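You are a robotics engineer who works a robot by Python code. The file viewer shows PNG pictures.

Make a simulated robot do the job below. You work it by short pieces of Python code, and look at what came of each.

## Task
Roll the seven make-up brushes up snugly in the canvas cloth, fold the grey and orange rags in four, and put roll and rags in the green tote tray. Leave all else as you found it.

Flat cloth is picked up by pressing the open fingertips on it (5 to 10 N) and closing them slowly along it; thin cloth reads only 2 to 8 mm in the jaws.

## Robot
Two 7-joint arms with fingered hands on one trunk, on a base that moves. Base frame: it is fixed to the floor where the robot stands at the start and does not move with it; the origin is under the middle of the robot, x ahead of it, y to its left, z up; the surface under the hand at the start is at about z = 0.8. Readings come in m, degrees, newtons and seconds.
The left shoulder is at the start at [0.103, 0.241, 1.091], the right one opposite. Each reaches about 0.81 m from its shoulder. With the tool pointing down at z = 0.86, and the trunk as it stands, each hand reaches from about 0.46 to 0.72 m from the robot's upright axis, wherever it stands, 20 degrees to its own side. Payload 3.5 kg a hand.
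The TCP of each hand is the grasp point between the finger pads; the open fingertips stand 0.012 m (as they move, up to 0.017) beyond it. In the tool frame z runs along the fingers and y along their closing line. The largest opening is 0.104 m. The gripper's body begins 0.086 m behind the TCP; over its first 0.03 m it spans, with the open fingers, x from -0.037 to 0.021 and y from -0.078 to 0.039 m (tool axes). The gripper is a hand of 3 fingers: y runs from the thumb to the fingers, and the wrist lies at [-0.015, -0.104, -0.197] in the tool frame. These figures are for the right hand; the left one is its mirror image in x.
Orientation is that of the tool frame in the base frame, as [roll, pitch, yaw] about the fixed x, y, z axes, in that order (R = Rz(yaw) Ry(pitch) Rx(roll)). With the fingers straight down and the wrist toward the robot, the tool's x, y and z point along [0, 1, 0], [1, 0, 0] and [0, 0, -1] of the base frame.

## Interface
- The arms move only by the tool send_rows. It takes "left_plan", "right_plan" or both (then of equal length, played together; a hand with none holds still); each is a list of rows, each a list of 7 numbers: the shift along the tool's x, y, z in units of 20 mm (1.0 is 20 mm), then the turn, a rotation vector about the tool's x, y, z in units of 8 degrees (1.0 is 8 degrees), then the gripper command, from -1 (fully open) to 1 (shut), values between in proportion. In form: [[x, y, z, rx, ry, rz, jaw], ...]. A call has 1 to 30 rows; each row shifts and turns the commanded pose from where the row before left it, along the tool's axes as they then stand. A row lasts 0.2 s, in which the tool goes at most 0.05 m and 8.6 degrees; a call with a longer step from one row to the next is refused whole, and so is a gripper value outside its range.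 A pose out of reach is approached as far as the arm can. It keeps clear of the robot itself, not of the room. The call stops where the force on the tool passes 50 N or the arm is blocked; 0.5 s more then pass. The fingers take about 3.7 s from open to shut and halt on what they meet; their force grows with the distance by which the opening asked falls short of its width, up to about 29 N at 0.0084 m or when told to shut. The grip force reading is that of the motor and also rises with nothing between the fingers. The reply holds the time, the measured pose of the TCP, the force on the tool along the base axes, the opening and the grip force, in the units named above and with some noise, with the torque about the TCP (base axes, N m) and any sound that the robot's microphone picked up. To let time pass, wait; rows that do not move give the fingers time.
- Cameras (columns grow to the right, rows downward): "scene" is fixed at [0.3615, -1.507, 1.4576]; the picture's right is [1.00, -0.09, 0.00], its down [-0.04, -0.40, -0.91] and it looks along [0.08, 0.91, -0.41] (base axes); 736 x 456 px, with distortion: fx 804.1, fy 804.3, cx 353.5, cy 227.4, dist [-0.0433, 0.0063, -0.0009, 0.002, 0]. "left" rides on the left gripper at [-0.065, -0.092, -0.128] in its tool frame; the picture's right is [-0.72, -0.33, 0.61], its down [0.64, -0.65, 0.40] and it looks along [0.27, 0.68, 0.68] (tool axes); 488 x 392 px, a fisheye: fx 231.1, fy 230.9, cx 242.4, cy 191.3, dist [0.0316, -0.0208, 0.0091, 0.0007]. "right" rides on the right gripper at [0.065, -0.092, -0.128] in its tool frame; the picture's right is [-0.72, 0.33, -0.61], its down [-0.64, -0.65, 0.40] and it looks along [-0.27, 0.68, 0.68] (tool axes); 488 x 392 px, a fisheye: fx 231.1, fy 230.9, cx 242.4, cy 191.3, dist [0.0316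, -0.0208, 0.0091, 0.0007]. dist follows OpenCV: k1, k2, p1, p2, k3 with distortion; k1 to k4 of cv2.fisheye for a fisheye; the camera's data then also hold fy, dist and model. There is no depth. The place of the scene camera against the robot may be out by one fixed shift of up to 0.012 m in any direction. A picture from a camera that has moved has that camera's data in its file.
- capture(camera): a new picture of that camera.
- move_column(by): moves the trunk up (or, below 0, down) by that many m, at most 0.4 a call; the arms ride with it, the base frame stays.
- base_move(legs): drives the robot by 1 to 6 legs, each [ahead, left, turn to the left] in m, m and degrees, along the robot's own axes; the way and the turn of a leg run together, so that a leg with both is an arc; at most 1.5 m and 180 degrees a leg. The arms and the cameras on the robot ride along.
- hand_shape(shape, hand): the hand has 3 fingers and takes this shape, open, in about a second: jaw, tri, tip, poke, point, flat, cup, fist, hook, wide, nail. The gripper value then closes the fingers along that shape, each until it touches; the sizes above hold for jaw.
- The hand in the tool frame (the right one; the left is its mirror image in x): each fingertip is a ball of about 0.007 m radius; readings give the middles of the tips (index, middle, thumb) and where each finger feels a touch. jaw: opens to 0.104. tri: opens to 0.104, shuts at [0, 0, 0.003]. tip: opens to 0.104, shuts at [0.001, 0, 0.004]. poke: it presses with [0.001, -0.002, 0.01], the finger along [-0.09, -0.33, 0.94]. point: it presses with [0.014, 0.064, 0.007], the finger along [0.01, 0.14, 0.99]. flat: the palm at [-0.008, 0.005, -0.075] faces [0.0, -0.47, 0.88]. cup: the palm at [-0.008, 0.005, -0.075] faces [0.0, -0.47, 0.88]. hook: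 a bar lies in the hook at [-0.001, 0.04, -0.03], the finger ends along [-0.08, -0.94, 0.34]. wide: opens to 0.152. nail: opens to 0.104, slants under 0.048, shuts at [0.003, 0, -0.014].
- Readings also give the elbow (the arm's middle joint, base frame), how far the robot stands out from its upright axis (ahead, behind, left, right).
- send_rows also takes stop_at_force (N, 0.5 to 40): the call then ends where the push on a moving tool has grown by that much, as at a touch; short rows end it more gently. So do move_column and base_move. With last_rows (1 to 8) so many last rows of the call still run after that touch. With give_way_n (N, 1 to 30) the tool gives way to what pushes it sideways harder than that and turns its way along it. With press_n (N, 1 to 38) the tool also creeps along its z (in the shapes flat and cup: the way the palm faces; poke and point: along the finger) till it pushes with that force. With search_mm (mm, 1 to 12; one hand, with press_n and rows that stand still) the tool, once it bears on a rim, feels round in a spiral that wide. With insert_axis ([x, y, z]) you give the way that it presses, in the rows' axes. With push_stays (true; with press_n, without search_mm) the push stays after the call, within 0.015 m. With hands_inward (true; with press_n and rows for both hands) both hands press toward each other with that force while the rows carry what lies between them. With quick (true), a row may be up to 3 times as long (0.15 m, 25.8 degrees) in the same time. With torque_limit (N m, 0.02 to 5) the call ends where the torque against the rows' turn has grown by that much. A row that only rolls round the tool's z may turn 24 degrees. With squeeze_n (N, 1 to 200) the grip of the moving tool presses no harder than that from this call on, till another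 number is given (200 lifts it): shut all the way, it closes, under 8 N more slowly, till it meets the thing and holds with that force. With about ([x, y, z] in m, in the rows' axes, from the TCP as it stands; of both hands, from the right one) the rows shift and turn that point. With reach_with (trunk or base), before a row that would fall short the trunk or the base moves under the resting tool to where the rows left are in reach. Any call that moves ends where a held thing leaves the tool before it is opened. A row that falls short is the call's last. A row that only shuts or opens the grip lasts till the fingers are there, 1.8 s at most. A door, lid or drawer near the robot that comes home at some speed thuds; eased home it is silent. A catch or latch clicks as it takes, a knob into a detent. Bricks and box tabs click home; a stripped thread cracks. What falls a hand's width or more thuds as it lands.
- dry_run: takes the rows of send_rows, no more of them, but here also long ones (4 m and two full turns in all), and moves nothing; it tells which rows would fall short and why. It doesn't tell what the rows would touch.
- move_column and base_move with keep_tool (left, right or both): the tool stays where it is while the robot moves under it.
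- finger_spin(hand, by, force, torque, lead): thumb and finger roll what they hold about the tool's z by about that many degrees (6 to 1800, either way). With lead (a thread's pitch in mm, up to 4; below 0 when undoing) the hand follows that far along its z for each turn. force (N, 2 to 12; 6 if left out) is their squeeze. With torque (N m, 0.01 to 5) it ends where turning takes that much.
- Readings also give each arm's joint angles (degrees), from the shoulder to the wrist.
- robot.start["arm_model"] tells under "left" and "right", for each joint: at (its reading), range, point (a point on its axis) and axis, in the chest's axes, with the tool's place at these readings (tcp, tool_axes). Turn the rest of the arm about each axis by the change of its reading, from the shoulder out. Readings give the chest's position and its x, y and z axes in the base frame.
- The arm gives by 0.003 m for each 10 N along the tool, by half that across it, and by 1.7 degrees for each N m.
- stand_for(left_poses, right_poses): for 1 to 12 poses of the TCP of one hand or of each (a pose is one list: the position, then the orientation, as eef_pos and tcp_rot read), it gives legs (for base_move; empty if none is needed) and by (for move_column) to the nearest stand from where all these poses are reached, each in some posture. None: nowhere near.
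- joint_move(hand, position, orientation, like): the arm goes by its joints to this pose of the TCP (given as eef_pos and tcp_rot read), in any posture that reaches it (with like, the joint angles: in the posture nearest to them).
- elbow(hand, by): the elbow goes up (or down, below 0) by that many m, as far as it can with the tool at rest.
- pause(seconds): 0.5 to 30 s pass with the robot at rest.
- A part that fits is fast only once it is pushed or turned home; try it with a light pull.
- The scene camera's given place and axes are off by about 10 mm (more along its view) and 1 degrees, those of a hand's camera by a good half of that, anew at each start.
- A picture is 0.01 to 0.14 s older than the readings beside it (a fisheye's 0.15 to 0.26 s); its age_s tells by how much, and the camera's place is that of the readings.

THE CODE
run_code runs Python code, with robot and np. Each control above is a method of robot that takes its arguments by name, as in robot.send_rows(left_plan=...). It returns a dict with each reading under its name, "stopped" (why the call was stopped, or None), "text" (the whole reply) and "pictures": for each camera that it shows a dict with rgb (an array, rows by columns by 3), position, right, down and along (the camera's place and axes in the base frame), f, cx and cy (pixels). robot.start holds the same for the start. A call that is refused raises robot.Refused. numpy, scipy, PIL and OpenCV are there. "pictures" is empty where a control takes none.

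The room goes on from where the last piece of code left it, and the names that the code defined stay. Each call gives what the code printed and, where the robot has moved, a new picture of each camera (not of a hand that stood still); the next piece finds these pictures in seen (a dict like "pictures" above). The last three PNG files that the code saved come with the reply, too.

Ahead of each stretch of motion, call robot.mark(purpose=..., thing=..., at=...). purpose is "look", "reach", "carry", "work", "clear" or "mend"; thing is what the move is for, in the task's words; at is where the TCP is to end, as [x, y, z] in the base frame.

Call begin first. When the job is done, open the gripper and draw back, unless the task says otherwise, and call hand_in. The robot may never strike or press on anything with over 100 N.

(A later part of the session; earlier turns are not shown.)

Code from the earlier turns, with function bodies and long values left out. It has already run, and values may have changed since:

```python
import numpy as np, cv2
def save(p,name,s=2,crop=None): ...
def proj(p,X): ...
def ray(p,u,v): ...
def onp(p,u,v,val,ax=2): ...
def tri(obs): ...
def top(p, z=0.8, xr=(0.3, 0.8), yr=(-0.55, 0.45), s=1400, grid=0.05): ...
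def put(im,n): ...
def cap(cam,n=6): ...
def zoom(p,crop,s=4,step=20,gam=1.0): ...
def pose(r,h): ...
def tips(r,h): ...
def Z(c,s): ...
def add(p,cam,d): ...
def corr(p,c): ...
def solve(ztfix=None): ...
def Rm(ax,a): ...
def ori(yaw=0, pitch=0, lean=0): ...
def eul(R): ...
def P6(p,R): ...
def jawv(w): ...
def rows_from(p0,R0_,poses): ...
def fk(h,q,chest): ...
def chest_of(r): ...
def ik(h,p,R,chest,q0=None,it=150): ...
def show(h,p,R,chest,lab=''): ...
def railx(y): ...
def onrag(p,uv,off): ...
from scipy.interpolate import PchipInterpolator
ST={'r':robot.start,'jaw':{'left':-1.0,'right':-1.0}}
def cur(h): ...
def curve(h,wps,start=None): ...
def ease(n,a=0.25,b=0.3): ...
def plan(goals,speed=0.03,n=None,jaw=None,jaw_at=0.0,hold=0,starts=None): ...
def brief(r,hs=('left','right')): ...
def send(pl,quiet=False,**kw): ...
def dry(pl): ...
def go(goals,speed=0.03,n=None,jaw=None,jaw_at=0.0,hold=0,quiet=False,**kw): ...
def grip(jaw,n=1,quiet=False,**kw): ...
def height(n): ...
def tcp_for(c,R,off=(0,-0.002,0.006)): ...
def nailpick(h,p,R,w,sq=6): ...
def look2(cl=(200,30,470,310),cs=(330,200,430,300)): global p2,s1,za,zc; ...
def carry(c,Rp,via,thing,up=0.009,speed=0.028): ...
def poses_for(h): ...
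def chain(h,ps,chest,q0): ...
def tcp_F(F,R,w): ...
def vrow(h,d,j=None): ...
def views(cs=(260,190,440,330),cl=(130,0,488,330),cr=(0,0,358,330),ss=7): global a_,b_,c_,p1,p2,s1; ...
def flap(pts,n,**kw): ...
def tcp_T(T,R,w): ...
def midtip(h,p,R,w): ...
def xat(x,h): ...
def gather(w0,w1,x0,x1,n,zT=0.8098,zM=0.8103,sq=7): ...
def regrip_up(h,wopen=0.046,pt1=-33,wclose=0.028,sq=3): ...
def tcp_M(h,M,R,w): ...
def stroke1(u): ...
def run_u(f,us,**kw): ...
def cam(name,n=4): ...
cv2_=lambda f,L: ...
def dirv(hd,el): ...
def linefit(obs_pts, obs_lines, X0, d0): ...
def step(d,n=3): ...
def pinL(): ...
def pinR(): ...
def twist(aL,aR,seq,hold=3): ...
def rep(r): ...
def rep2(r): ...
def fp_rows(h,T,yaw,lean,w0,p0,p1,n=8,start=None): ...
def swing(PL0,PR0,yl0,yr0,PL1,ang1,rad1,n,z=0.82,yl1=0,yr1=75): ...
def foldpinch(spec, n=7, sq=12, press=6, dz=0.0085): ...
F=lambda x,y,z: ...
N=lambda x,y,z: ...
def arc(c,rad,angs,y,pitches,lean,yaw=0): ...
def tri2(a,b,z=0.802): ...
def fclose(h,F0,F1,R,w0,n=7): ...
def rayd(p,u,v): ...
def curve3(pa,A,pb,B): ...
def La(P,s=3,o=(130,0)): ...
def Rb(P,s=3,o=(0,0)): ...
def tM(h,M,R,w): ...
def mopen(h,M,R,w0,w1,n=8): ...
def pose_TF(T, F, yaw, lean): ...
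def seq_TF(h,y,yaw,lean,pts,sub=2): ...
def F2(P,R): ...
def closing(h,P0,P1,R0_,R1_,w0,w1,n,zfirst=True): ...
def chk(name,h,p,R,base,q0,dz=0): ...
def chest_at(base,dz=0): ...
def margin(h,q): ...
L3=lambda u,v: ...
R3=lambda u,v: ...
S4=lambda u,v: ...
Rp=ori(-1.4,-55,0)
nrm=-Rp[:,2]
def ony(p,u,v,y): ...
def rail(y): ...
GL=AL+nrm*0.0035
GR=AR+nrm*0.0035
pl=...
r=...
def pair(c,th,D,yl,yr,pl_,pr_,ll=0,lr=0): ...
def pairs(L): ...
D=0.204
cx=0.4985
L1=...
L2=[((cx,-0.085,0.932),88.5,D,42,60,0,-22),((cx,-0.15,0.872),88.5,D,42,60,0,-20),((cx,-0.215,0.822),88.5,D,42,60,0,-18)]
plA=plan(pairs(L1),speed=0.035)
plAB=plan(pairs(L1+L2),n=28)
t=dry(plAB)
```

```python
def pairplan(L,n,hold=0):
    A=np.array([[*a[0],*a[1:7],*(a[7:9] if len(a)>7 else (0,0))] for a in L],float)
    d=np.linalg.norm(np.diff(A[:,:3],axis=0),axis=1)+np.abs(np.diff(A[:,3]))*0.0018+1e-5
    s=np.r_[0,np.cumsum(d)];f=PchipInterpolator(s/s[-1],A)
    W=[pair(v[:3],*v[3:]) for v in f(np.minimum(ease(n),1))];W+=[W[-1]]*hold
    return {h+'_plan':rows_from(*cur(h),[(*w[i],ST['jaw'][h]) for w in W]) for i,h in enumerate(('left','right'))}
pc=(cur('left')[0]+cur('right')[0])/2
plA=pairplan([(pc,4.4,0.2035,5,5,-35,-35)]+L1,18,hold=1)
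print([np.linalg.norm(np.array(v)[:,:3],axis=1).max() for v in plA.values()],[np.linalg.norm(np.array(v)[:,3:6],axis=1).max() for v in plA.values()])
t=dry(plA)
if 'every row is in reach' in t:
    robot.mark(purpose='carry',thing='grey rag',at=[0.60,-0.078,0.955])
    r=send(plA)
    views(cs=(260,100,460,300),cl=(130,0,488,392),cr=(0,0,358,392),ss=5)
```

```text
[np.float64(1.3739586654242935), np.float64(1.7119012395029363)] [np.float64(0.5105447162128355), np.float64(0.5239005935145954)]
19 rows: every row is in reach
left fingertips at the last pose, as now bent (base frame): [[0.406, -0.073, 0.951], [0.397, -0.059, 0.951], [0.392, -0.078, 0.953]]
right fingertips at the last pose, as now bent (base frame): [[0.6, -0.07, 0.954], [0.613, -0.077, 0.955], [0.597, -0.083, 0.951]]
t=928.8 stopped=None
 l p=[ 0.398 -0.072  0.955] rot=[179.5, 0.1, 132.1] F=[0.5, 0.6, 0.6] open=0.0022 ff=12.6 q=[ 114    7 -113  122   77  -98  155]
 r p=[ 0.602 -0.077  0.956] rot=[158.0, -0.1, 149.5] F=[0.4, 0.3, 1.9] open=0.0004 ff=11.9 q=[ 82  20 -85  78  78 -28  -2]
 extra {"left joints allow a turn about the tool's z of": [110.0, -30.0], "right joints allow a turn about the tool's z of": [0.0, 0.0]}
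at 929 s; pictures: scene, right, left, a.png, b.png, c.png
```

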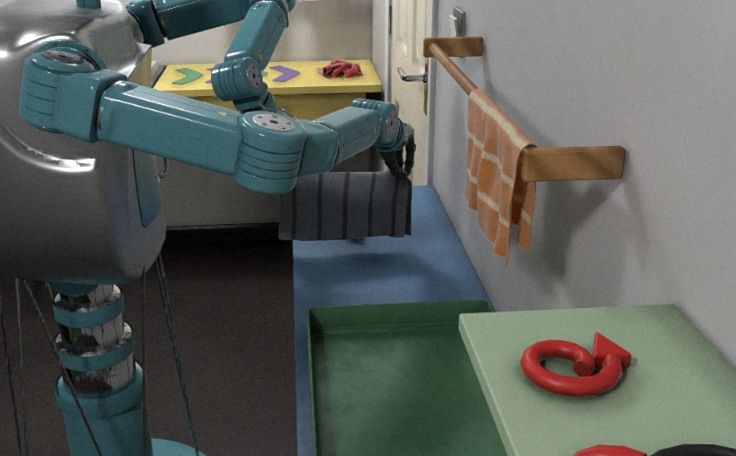

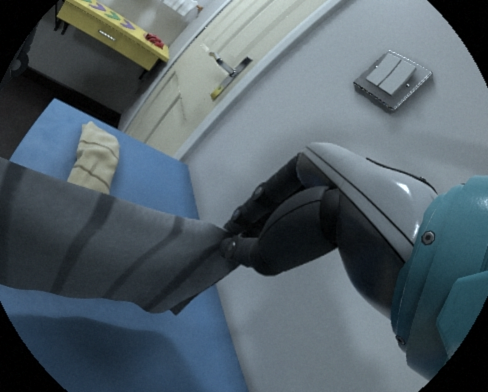

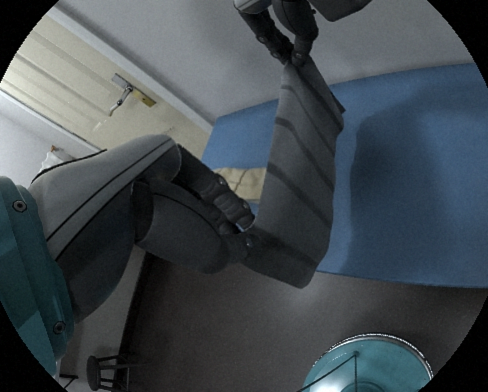

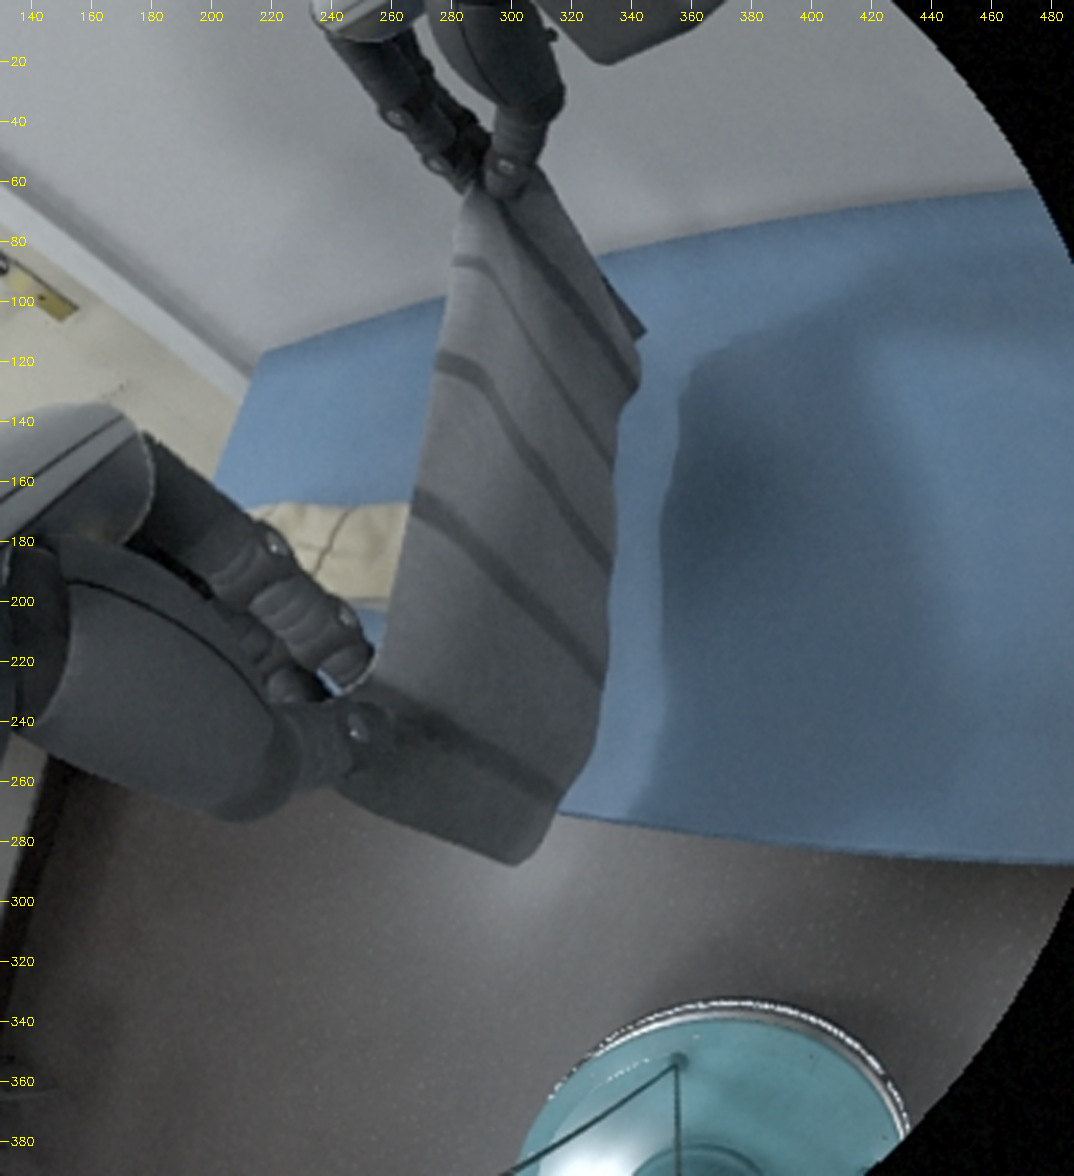

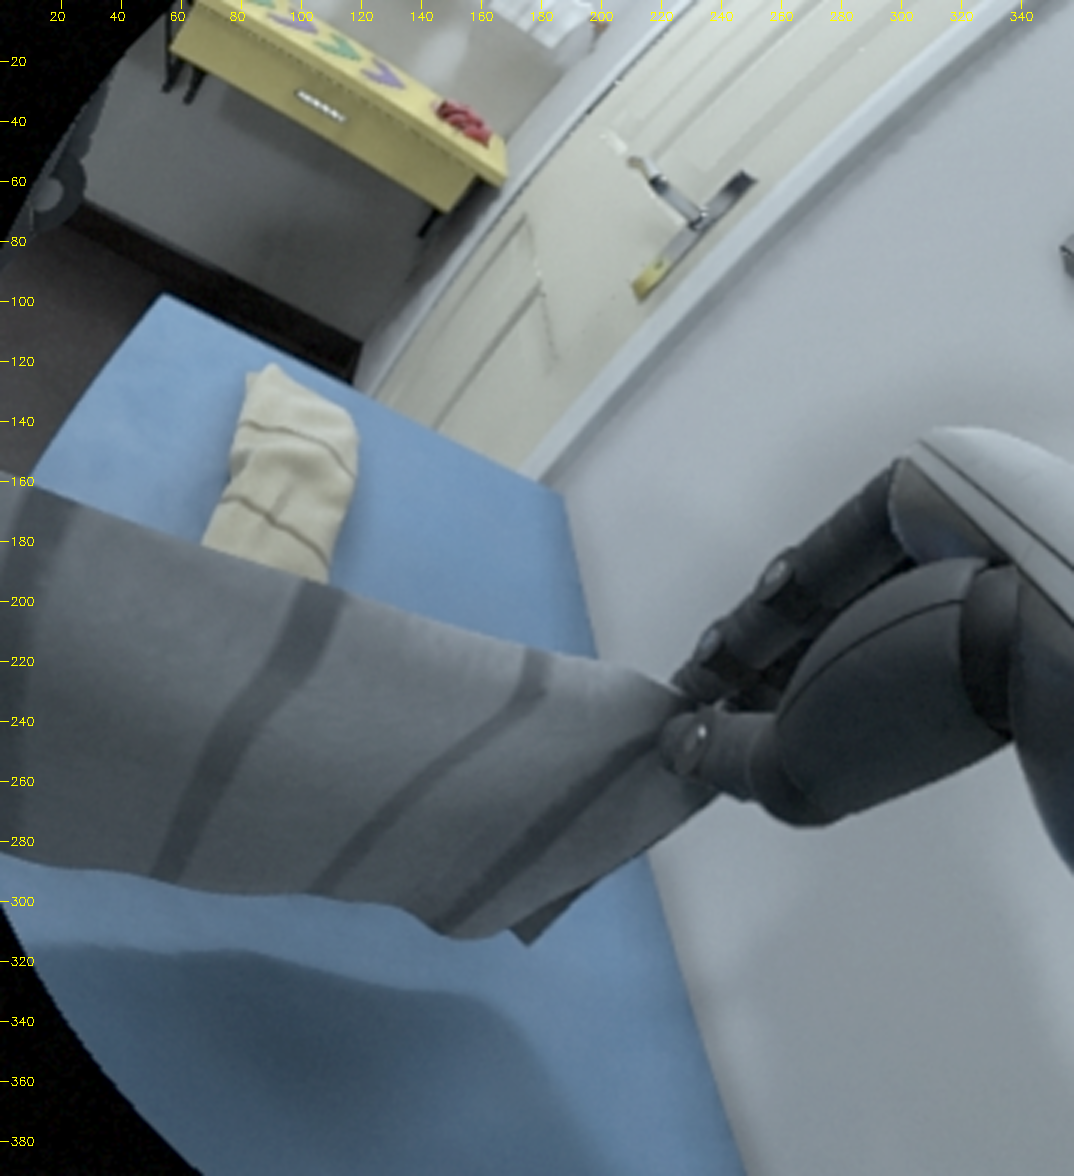

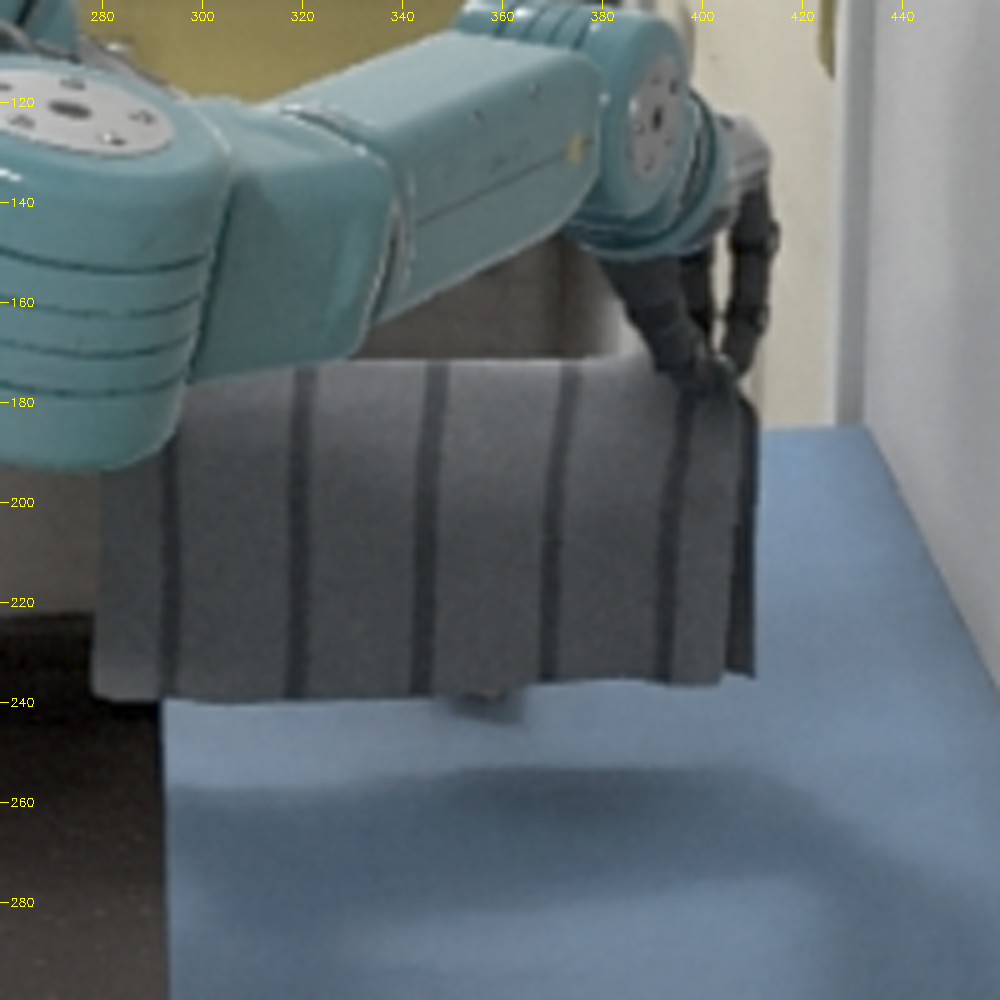

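```python
cx=0.502
L2=[((0.50,-0.0745,0.955),88.5,D,42,60,0,-22),((cx,-0.088,0.932),88.5,D,42,60,0,-22),((cx-0.002,-0.155,0.872),88.5,D,44,61,0,-20),((cx-0.004,-0.222,0.821),88.5,D,46,62,0,-18)]
plB=pairplan(L2,14,hold=1)
t=dry(plB)
if 'every row is in reach' in t:
    robot.mark(purpose='work',thing='grey rag',at=[0.60,-0.225,0.821])
    r=send(plB)
    views(cs=(260,160,460,320),cl=(130,0,488,392),cr=(0,0,358,392),ss=6)
```

```text
15 rows: every row is in reach
left fingertips at the last pose, as now bent (base frame): [[0.404, -0.22, 0.817], [0.393, -0.207, 0.817], [0.39, -0.226, 0.82]]
right fingertips at the last pose, as now bent (base frame): [[0.599, -0.217, 0.819], [0.612, -0.224, 0.82], [0.596, -0.231, 0.816]]
t=932.0 stopped=None
 l p=[ 0.395 -0.22   0.822] rot=[-179.7, -0.1, 135.7] F=[0.3, 0.2, 0.5] open=0.0022 ff=12.2 q=[  73  -16 -102   78   46 -111  142]
 r p=[ 0.601 -0.225  0.821] rot=[161.9, 0.3, 152.0] F=[-0.1, 0.3, 2.3] open=0.0007 ff=12.3 q=[ 64  31 -74  68 106 -32 -54]
 extra {"left joints allow a turn about the tool's z of": [140.0, -20.0], "right joints allow a turn about the tool's z of": [10.0, -40.0]}
at 932 s; pictures: scene, right, left, a.png, b.png, c.png
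```

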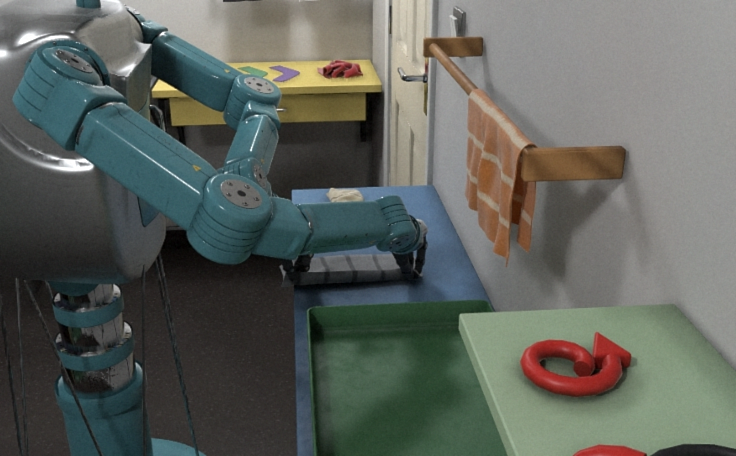

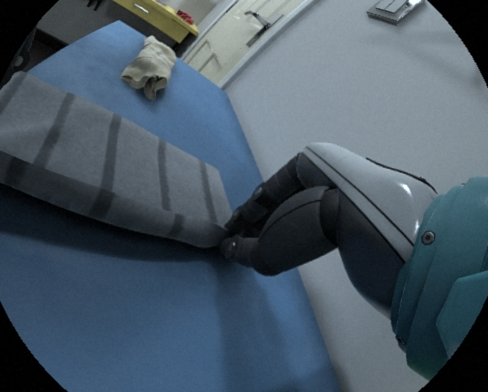

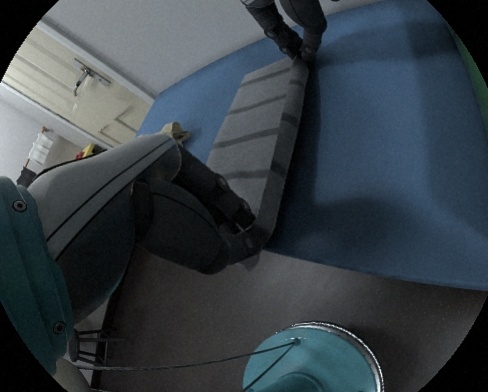

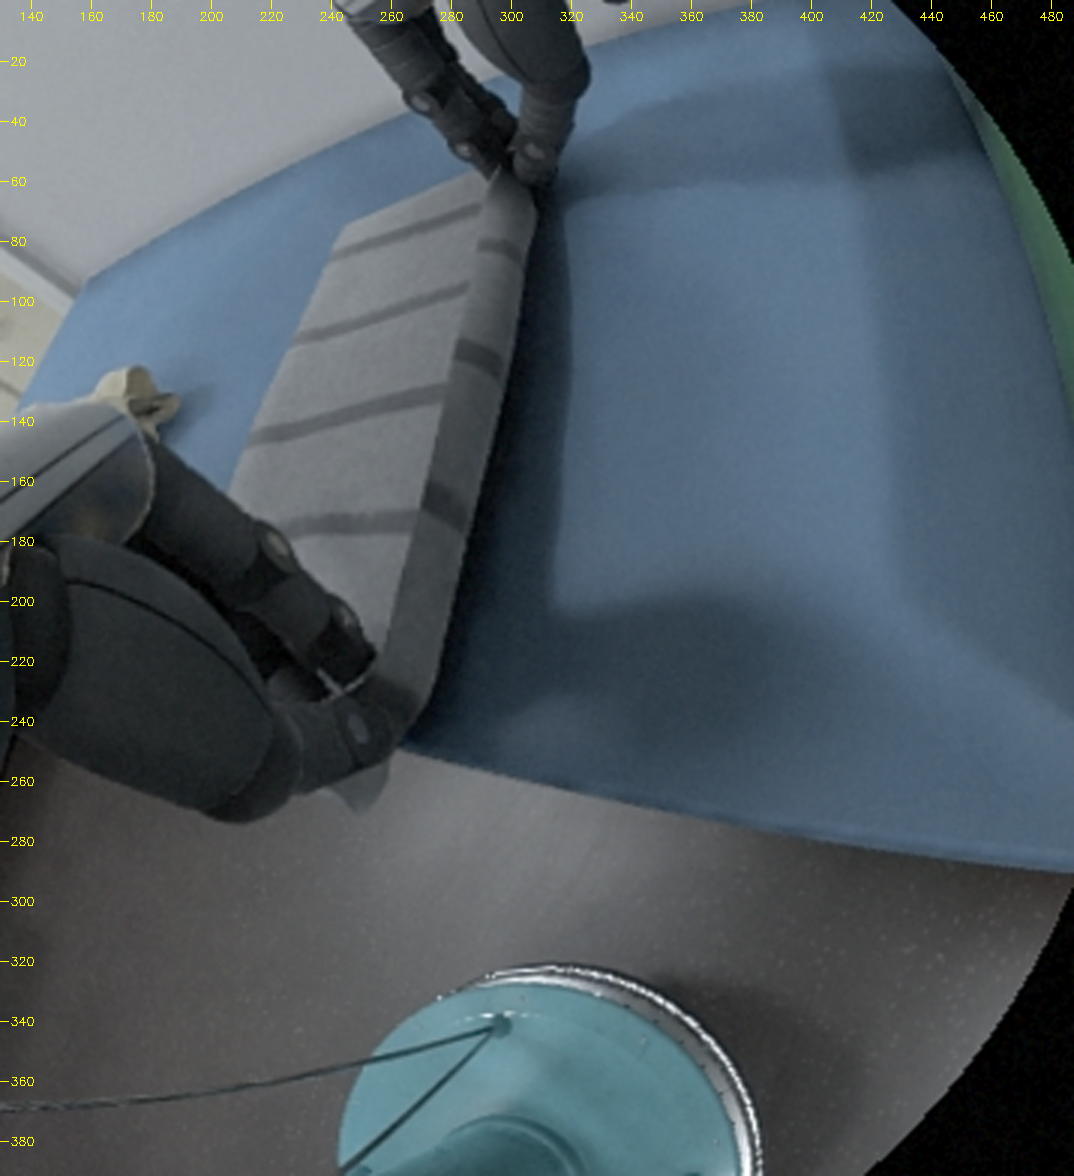

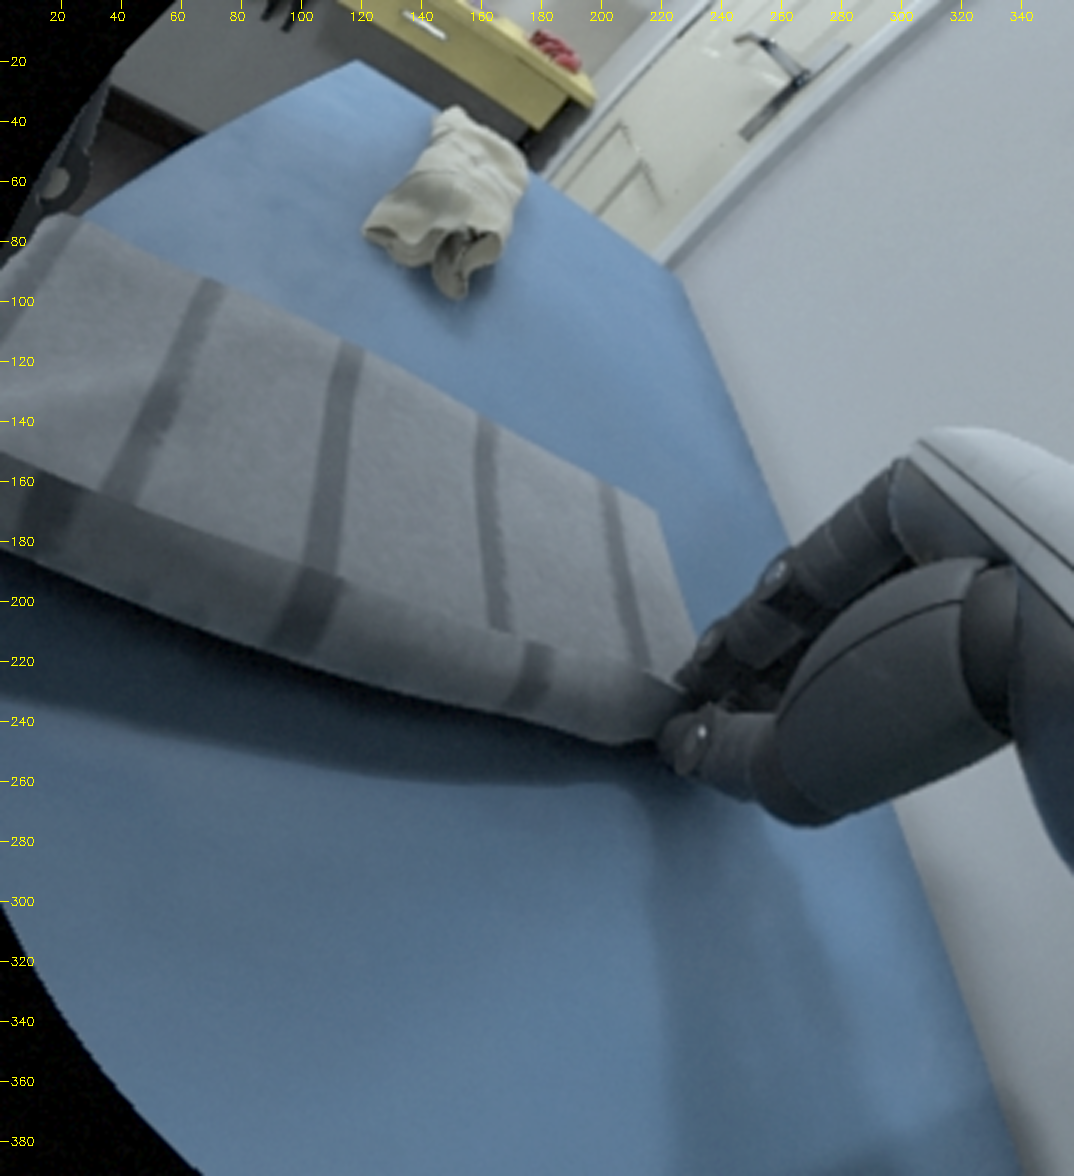

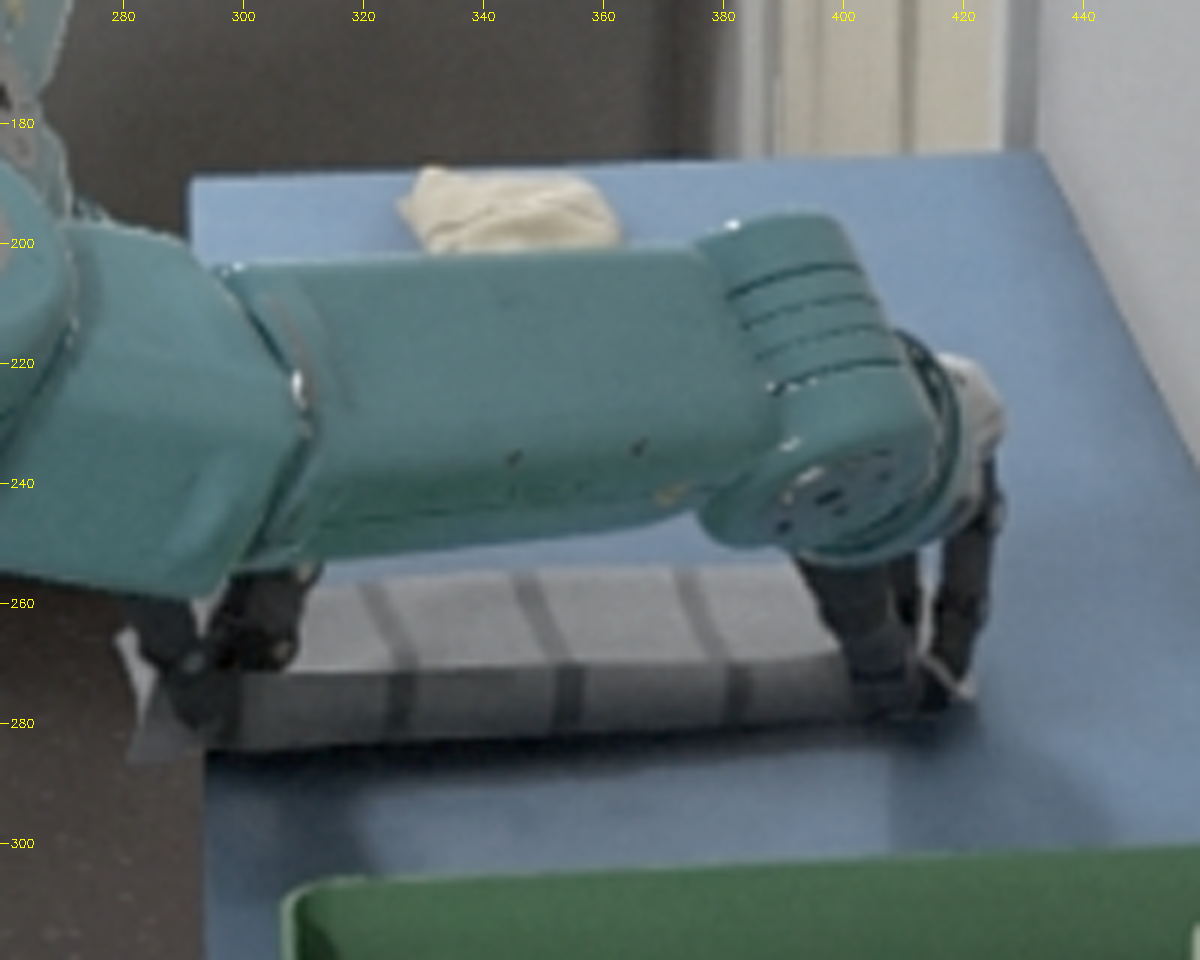

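```python
robot.mark(purpose='clear',thing='grey rag',at=[0.395,-0.225,0.88])
r=grip({'left':jawv(0.028),'right':jawv(0.028)},n=1,quiet=True)
pl=plan({'left':[(np.array([0.392,-0.222,0.865]),ori(42,0,0)),(np.array([0.395,-0.10,0.92]),ori(18,-8,0)),(np.array([0.385,0.04,0.90]),ori(3,-25,0)),(np.array([0.37,0.115,0.875]),ori(0,-33,0))],
         'right':[(np.array([0.597,-0.229,0.865]),ori(60,-18,0)),(np.array([0.54,-0.31,1.0]),ori(30,-25,0)),(np.array([0.52,-0.40,1.16]),ori(8,-35,0)),(np.array([0.545,-0.435,1.26]),ori(0,-45,0))]},speed=0.035,jaw={'left':jawv(0.04),'right':jawv(0.04)},jaw_at=0.2,hold=0)
t=dry(pl)
if 'every row is in reach' in t:
    r=send(pl)
    p2=cam('left');p1=cam('right');s1=cam('scene')
    put(zoom(p2,(200,0,488,300),3,gam=0.6),'a.png');put(zoom(s1,(260,200,460,320),6,gam=0.7),'c.png')
```

```text
19 rows: left hand would fall short: row 12, 13, 14, 15, 16, 17, 18 (row 12: joint 4 at its end (1 is at the shoulder); short by 0.007 m and 1.0 degrees; another posture of the arm reaches the last pose; with reach_with the robot looks for a place from which the rows are in reach)
left fingertips at the last pose, as now bent (base frame): [[0.388, 0.109, 0.883], [0.388, 0.126, 0.884], [0.352, 0.115, 0.861]]
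right fingertips at the last pose, as now bent (base frame): [[0.564, -0.43, 1.272], [0.564, -0.447, 1.272], [0.533, -0.436, 1.242]]
at 933 s; pictures: scene, right, left
```

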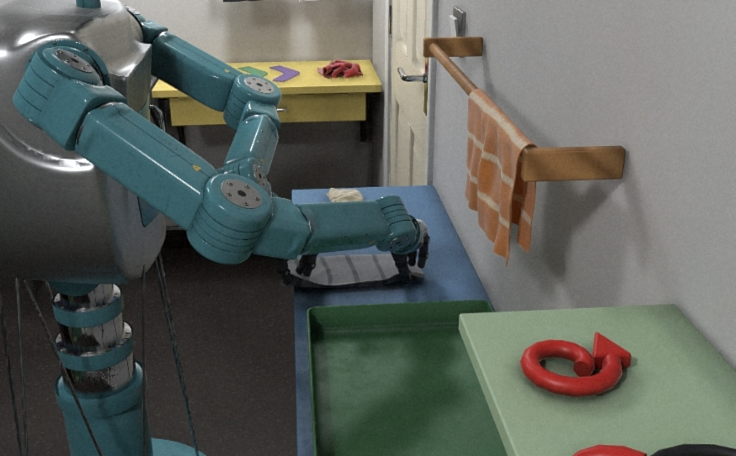

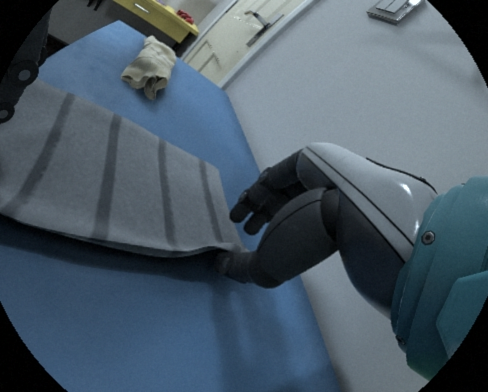

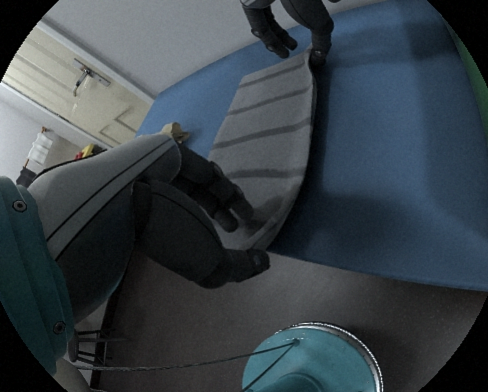

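```python
ch=chest_of(ST['r']);print(ch[0])
for base in ((0.006,-0.50,0),(0.006,-0.58,0),(-0.03,-0.55,0),(-0.06,-0.50,0),(-0.1,-0.42,0)):
    c=chest_at(base);q=np.array([35,40,-48,120,10,-70,60.]);out=[]
    for nm,p,R in (('pre',(0.37,-0.16,0.87),ori(0,-30,0)),('pinch',(0.378,-0.16,0.80),ori(0,-40,0)),('lift',(0.39,-0.14,0.90),ori(0,-20,0)),('top',(0.39,-0.12,0.98),ori(0,-5,0)),('end',(0.50,-0.11,0.82),ori(0,15,0))):
        q,e,a,pts=ik('left',np.array(p),R,c,q,it=80);out.append('%s m%.0f e%.3f %s'%(nm,margin('left',q),e,np.round(q).astype(int)))
    print(base);print('  '+'\n  '.join(out))
```

```text
[ 0.055 -0.14   1.2  ]
(0.006, -0.5, 0)
  pre m6 e0.000 [-13  90 -42 138 -48 -59 120]
  pinch m26 e0.000 [-15  69 -43 118 -73 -55 127]
  lift m3 e0.000 [  0 102 -42 141 -23 -48 115]
  top m3 e0.000 [ 12 123 -32 141  30 -28  91]
  end m7 e0.000 [-59 134  17  93  82 -18  53]
(0.006, -0.58, 0)
  pre m15 e0.000 [  3 101 -62 129 -60 -53 143]
  pinch m24 e0.000 [ -3  81 -60 110 -77 -59 148]
  lift m14 e0.000 [ 29 107 -71 130 -36 -30 128]
  top m16 e0.000 [ 13 129 -44 128  16  -9 101]
  end m5 e0.000 [-58 142  -4  82  18  10 124]
(-0.03, -0.55, 0)
  pre m15 e0.000 [ -7  95 -43 129 -48 -50 130]
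  pinch m33 e0.000 [-13  72 -39 111 -74 -48 136]
  lift m14 e0.000 [  7 103 -44 130 -22 -35 118]
  top m16 e0.000 [  3 127 -29 128  29 -15  94]
  end m1 e0.011 [-62 146  -1  77   8  12 140]
(-0.06, -0.5, 0)
  pre m13 e0.000 [ -9  78 -29 131 -32 -47 102]
  pinch m32 e0.000 [-15  56 -25 112 -66 -36 114]
  lift m13 e0.000 [  0  86 -25 131   1 -43  86]
  top m15 e0.000 [  3  97  -6 129  54 -48  55]
  end m1 e0.027 [-65 142  22  74 118 -20  21]
(-0.1, -0.42, 0)
  pre m14 e0.000 [ 11  58 -41 130 -21 -56  77]
  pinch m33 e0.000 [  1  45 -37 111 -55 -41  95]
  lift m15 e0.000 [ 24  62 -39 129   7 -61  65]
  top m17 e0.000 [ 50  66 -42 127  46 -76  52]
  end m47 e0.000 [ 61  37 -55  67  51 -68  24]
at 933 s; pictures: none, as the robot has not moved
```

```python
pl=plan({'left':[(np.array([0.390,-0.226,0.865]),ori(42,0,0)),(np.array([0.42,-0.10,0.92]),ori(18,-8,0)),(np.array([0.455,0.04,0.915]),ori(3,-22,0)),(np.array([0.47,0.105,0.90]),ori(0,-30,0))],
         'right':[(np.array([0.594,-0.241,0.828]),ori(61,-18,0)),(np.array([0.588,-0.255,0.875]),ori(57,-18,0)),(np.array([0.54,-0.33,1.0]),ori(30,-25,0)),(np.array([0.52,-0.41,1.16]),ori(8,-35,0)),(np.array([0.545,-0.45,1.26]),ori(0,-45,0))]},speed=0.035,jaw={'left':jawv(0.04),'right':jawv(0.04)},jaw_at=0.1,hold=0)
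t=dry(pl)
if 'every row is in reach' in t:
    r=send(pl)
    if not r['stopped']:
        robot.mark(purpose='reach',thing='grey rag',at=[0.375,-0.16,0.805])
        r=robot.base_move(legs=[[-0.105,-0.26,0]]);ST['r']={**ST['r'],**r};brief(ST['r']);print(r['robot x, y, heading'])
    p2=cam('left');p1=cam('right');s1=cam('scene')
    put(zoom(p2,(130,60,420,330),4,gam=0.6),'a.png');put(top(p2,0.805,(0.34,0.68),(-0.3,0.0),3000,0.02),'b.png');put(zoom(s1,(260,200,460,320),6,gam=0.7),'c.png')
```

```text
20 rows: every row is in reach
left fingertips at the last pose, as now bent (base frame): [[0.489, 0.099, 0.907], [0.488, 0.116, 0.908], [0.451, 0.105, 0.887]]
right fingertips at the last pose, as now bent (base frame): [[0.564, -0.445, 1.272], [0.564, -0.462, 1.272], [0.533, -0.451, 1.242]]
t=937.6 stopped=None
 l p=[0.468 0.105 0.9  ] rot=[150.0, 0.0, 90.4] F=[0.9, 1.7, 1.9] open=0.0396 ff=0.0 q=[  84   64 -121  136  -19  -74  110]
 r p=[ 0.546 -0.451  1.26 ] rot=[134.9, 0.1, 90.1] F=[1.3, -0.5, 2.9] open=0.0403 ff=0.1 q=[ 87  74 -49 129  41 -66  57]
 extra {"left joints allow a turn about the tool's z of": [70.0, -70.0], "right joints allow a turn about the tool's z of": [110.0, -220.0]}
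t=939.9 stopped=None
 l p=[ 0.363 -0.153  0.9  ] rot=[150.0, 0.1, 90.3] F=[1.0, 1.8, 1.8] open=0.0396 ff=0.0 q=[  84   64 -121  136  -19  -74  110]
 r p=[ 0.441 -0.71   1.26 ] rot=[135.0, 0.1, 90.1] F=[0.9, -0.9, 3.5] open=0.0403 ff=0.0 q=[ 87  74 -49 130  41 -66  57]
 extra {"left joints allow a turn about the tool's z of": [70.0, -70.0], "right joints allow a turn about the tool's z of": [110.0, -220.0]}
[-0.0972, -0.3983, 0.5]
at 940 s; pictures: scene, right, left, a.png, b.png, c.png
```

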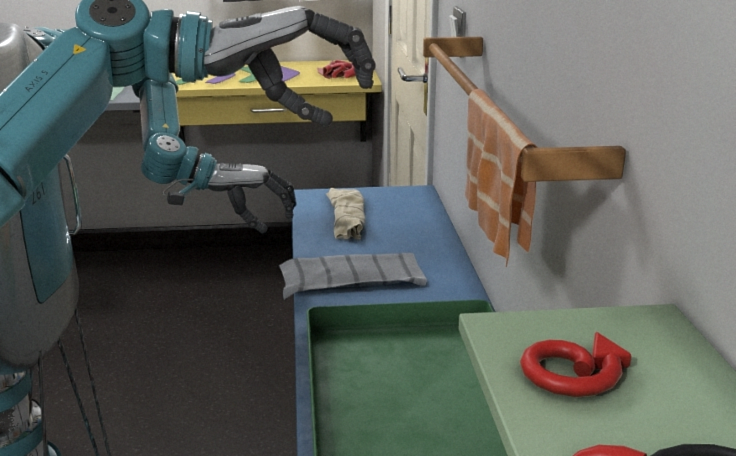

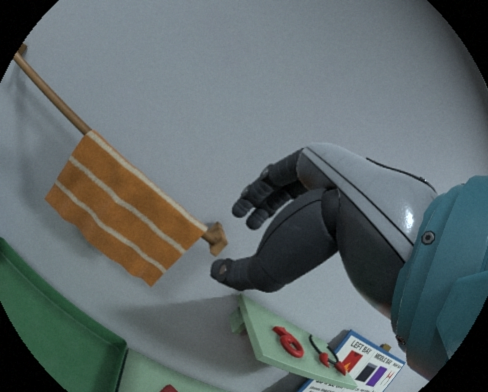

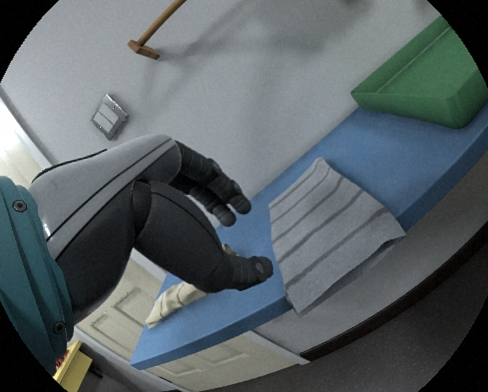

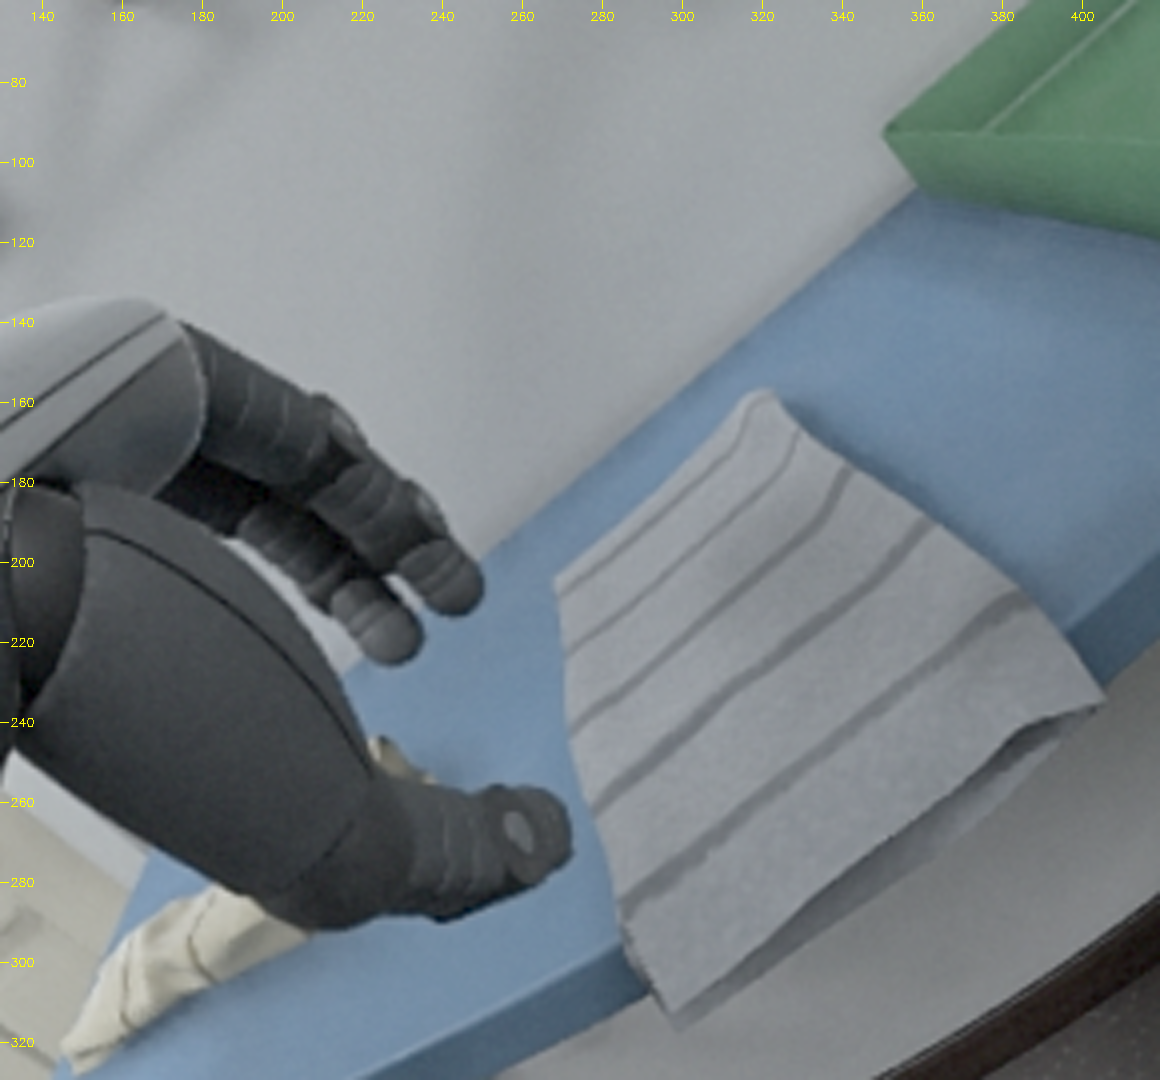

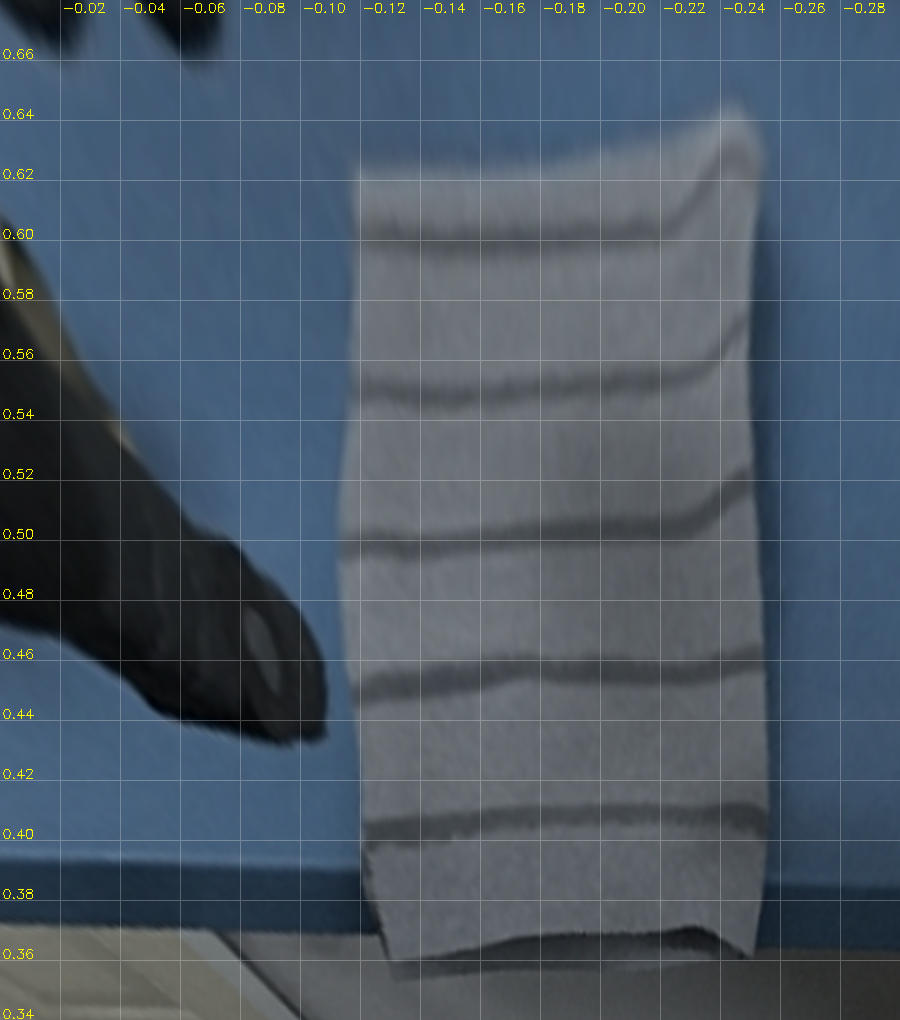

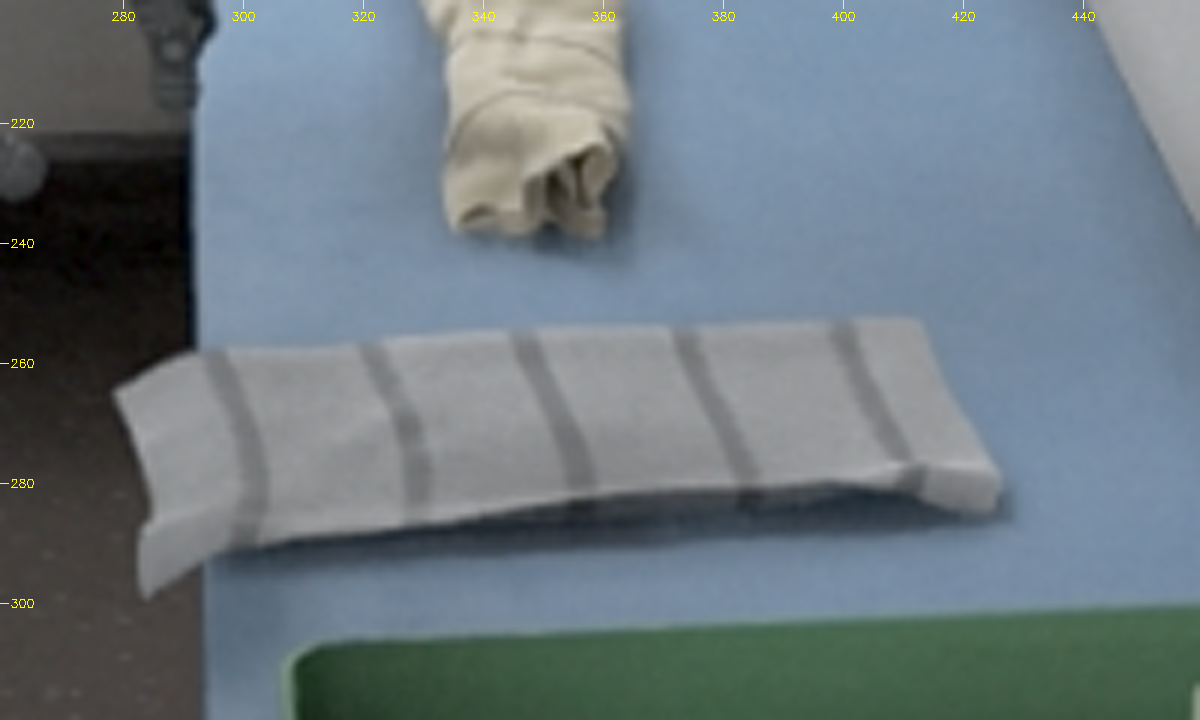

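```python
La4=lambda u,v:(p2,130+u/4-0.5,60+v/4-0.5);S6=lambda u,v:(s1,260+u/6-0.5,200+v/6-0.5)
for nm,obs in (('near left',[La4(670,1012),S6(113,390)]),('near right',[La4(1106,698),S6(146,598)]),('near bump',[La4(1020,728),S6(148,520)]),('far left',[La4(555,579),S6(920,319)]),('far right',[La4(768,390),S6(1000,478)]),('stripe1 left',[La4(624,918),S6(212,352)]),('stripe3 left',[La4(570,733),S6(521,331)])):
    X,e=tri(obs);print(nm,X,np.round(np.array(e).ravel(),1))
for uv in ((850,863),(860,895)):
    print([onp(p2,*La4(*uv)[1:],z) for z in (0.785,0.79,0.795,0.80)])
print(onp(p2,*La4(620,945)[1:],0.8),onp(p2,*La4(1072,620)[1:],0.8),onp(p2,*La4(400,1055)[1:],0.8))
```

```text
near left [ 0.366 -0.126  0.796] [ 0.8  0.7  0.4 -0.5]
near right [ 0.373 -0.254  0.79 ] [ 0.8  0.6  0.4 -0.4]
near bump [ 0.374 -0.232  0.803] [-0.5 -0.3 -0.2  0.2]
far left [ 0.624 -0.118  0.803] [ 0.4  0.2  0.1 -0.4]
far right [ 0.624 -0.252  0.81 ] [-1.2 -0.6 -0.5  1.3]
stripe1 left [ 0.398 -0.122  0.805] [ 0.1  0.1  0.1 -0.1]
stripe3 left [ 0.496 -0.114  0.804] [ 0.6  0.4  0.2 -0.5]
[array([ 0.388, -0.179,  0.785]), array([ 0.384, -0.181,  0.79 ]), array([ 0.379, -0.182,  0.795]), array([ 0.374, -0.183,  0.8  ])]
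[array([ 0.377, -0.178,  0.785]), array([ 0.373, -0.179,  0.79 ]), array([ 0.368, -0.18 ,  0.795]), array([ 0.364, -0.182,  0.8  ])]
[ 0.395 -0.116  0.8  ] [ 0.393 -0.26   0.8  ] [ 0.4   -0.031  0.8  ]
at 940 s; pictures: none, as the robot has not moved
```

```python
Re=ori(-1,-55,0);ye=-0.189
robot.mark(purpose='reach',thing='grey rag',at=[0.385,ye,0.805])
pl=plan({'left':[(np.array([0.345,-0.175,0.84]),ori(0,-45,0)),(np.array([0.35,ye,0.800]),Re),(np.array([0.386,ye,0.799]),Re)]},n=12,hold=1)
t=dry(pl)
if 'every row is in reach' in t:
    r=send(pl,stop_at_force=6)
    print(tips(r,'left'))
    p2=cam('left');s1=cam('scene')
    put(zoom(p2,(160,120,400,330),4,gam=0.6),'a.png');put(zoom(s1,(230,230,350,320),9,gam=0.6),'c.png')
```

```text
13 rows: every row is in reach
left fingertips at the last pose, as now bent (base frame): [[0.405, -0.195, 0.819], [0.405, -0.178, 0.819], [0.372, -0.189, 0.774]]
t=946.1 stopped=None
 l p=[ 0.386 -0.19   0.799] rot=[125.1, 0.1, 88.9] F=[1.9, 2.8, 1.8] open=0.0396 ff=0.1 q=[  54   42 -116   99  -59  -87  130]
 extra {"left joints allow a turn about the tool's z of": [110.0, -160.0]}
[[ 0.405 -0.196  0.819]
 [ 0.406 -0.18   0.819]
 [ 0.372 -0.189  0.774]]
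at 946 s; pictures: scene, left, a.png, c.png
```

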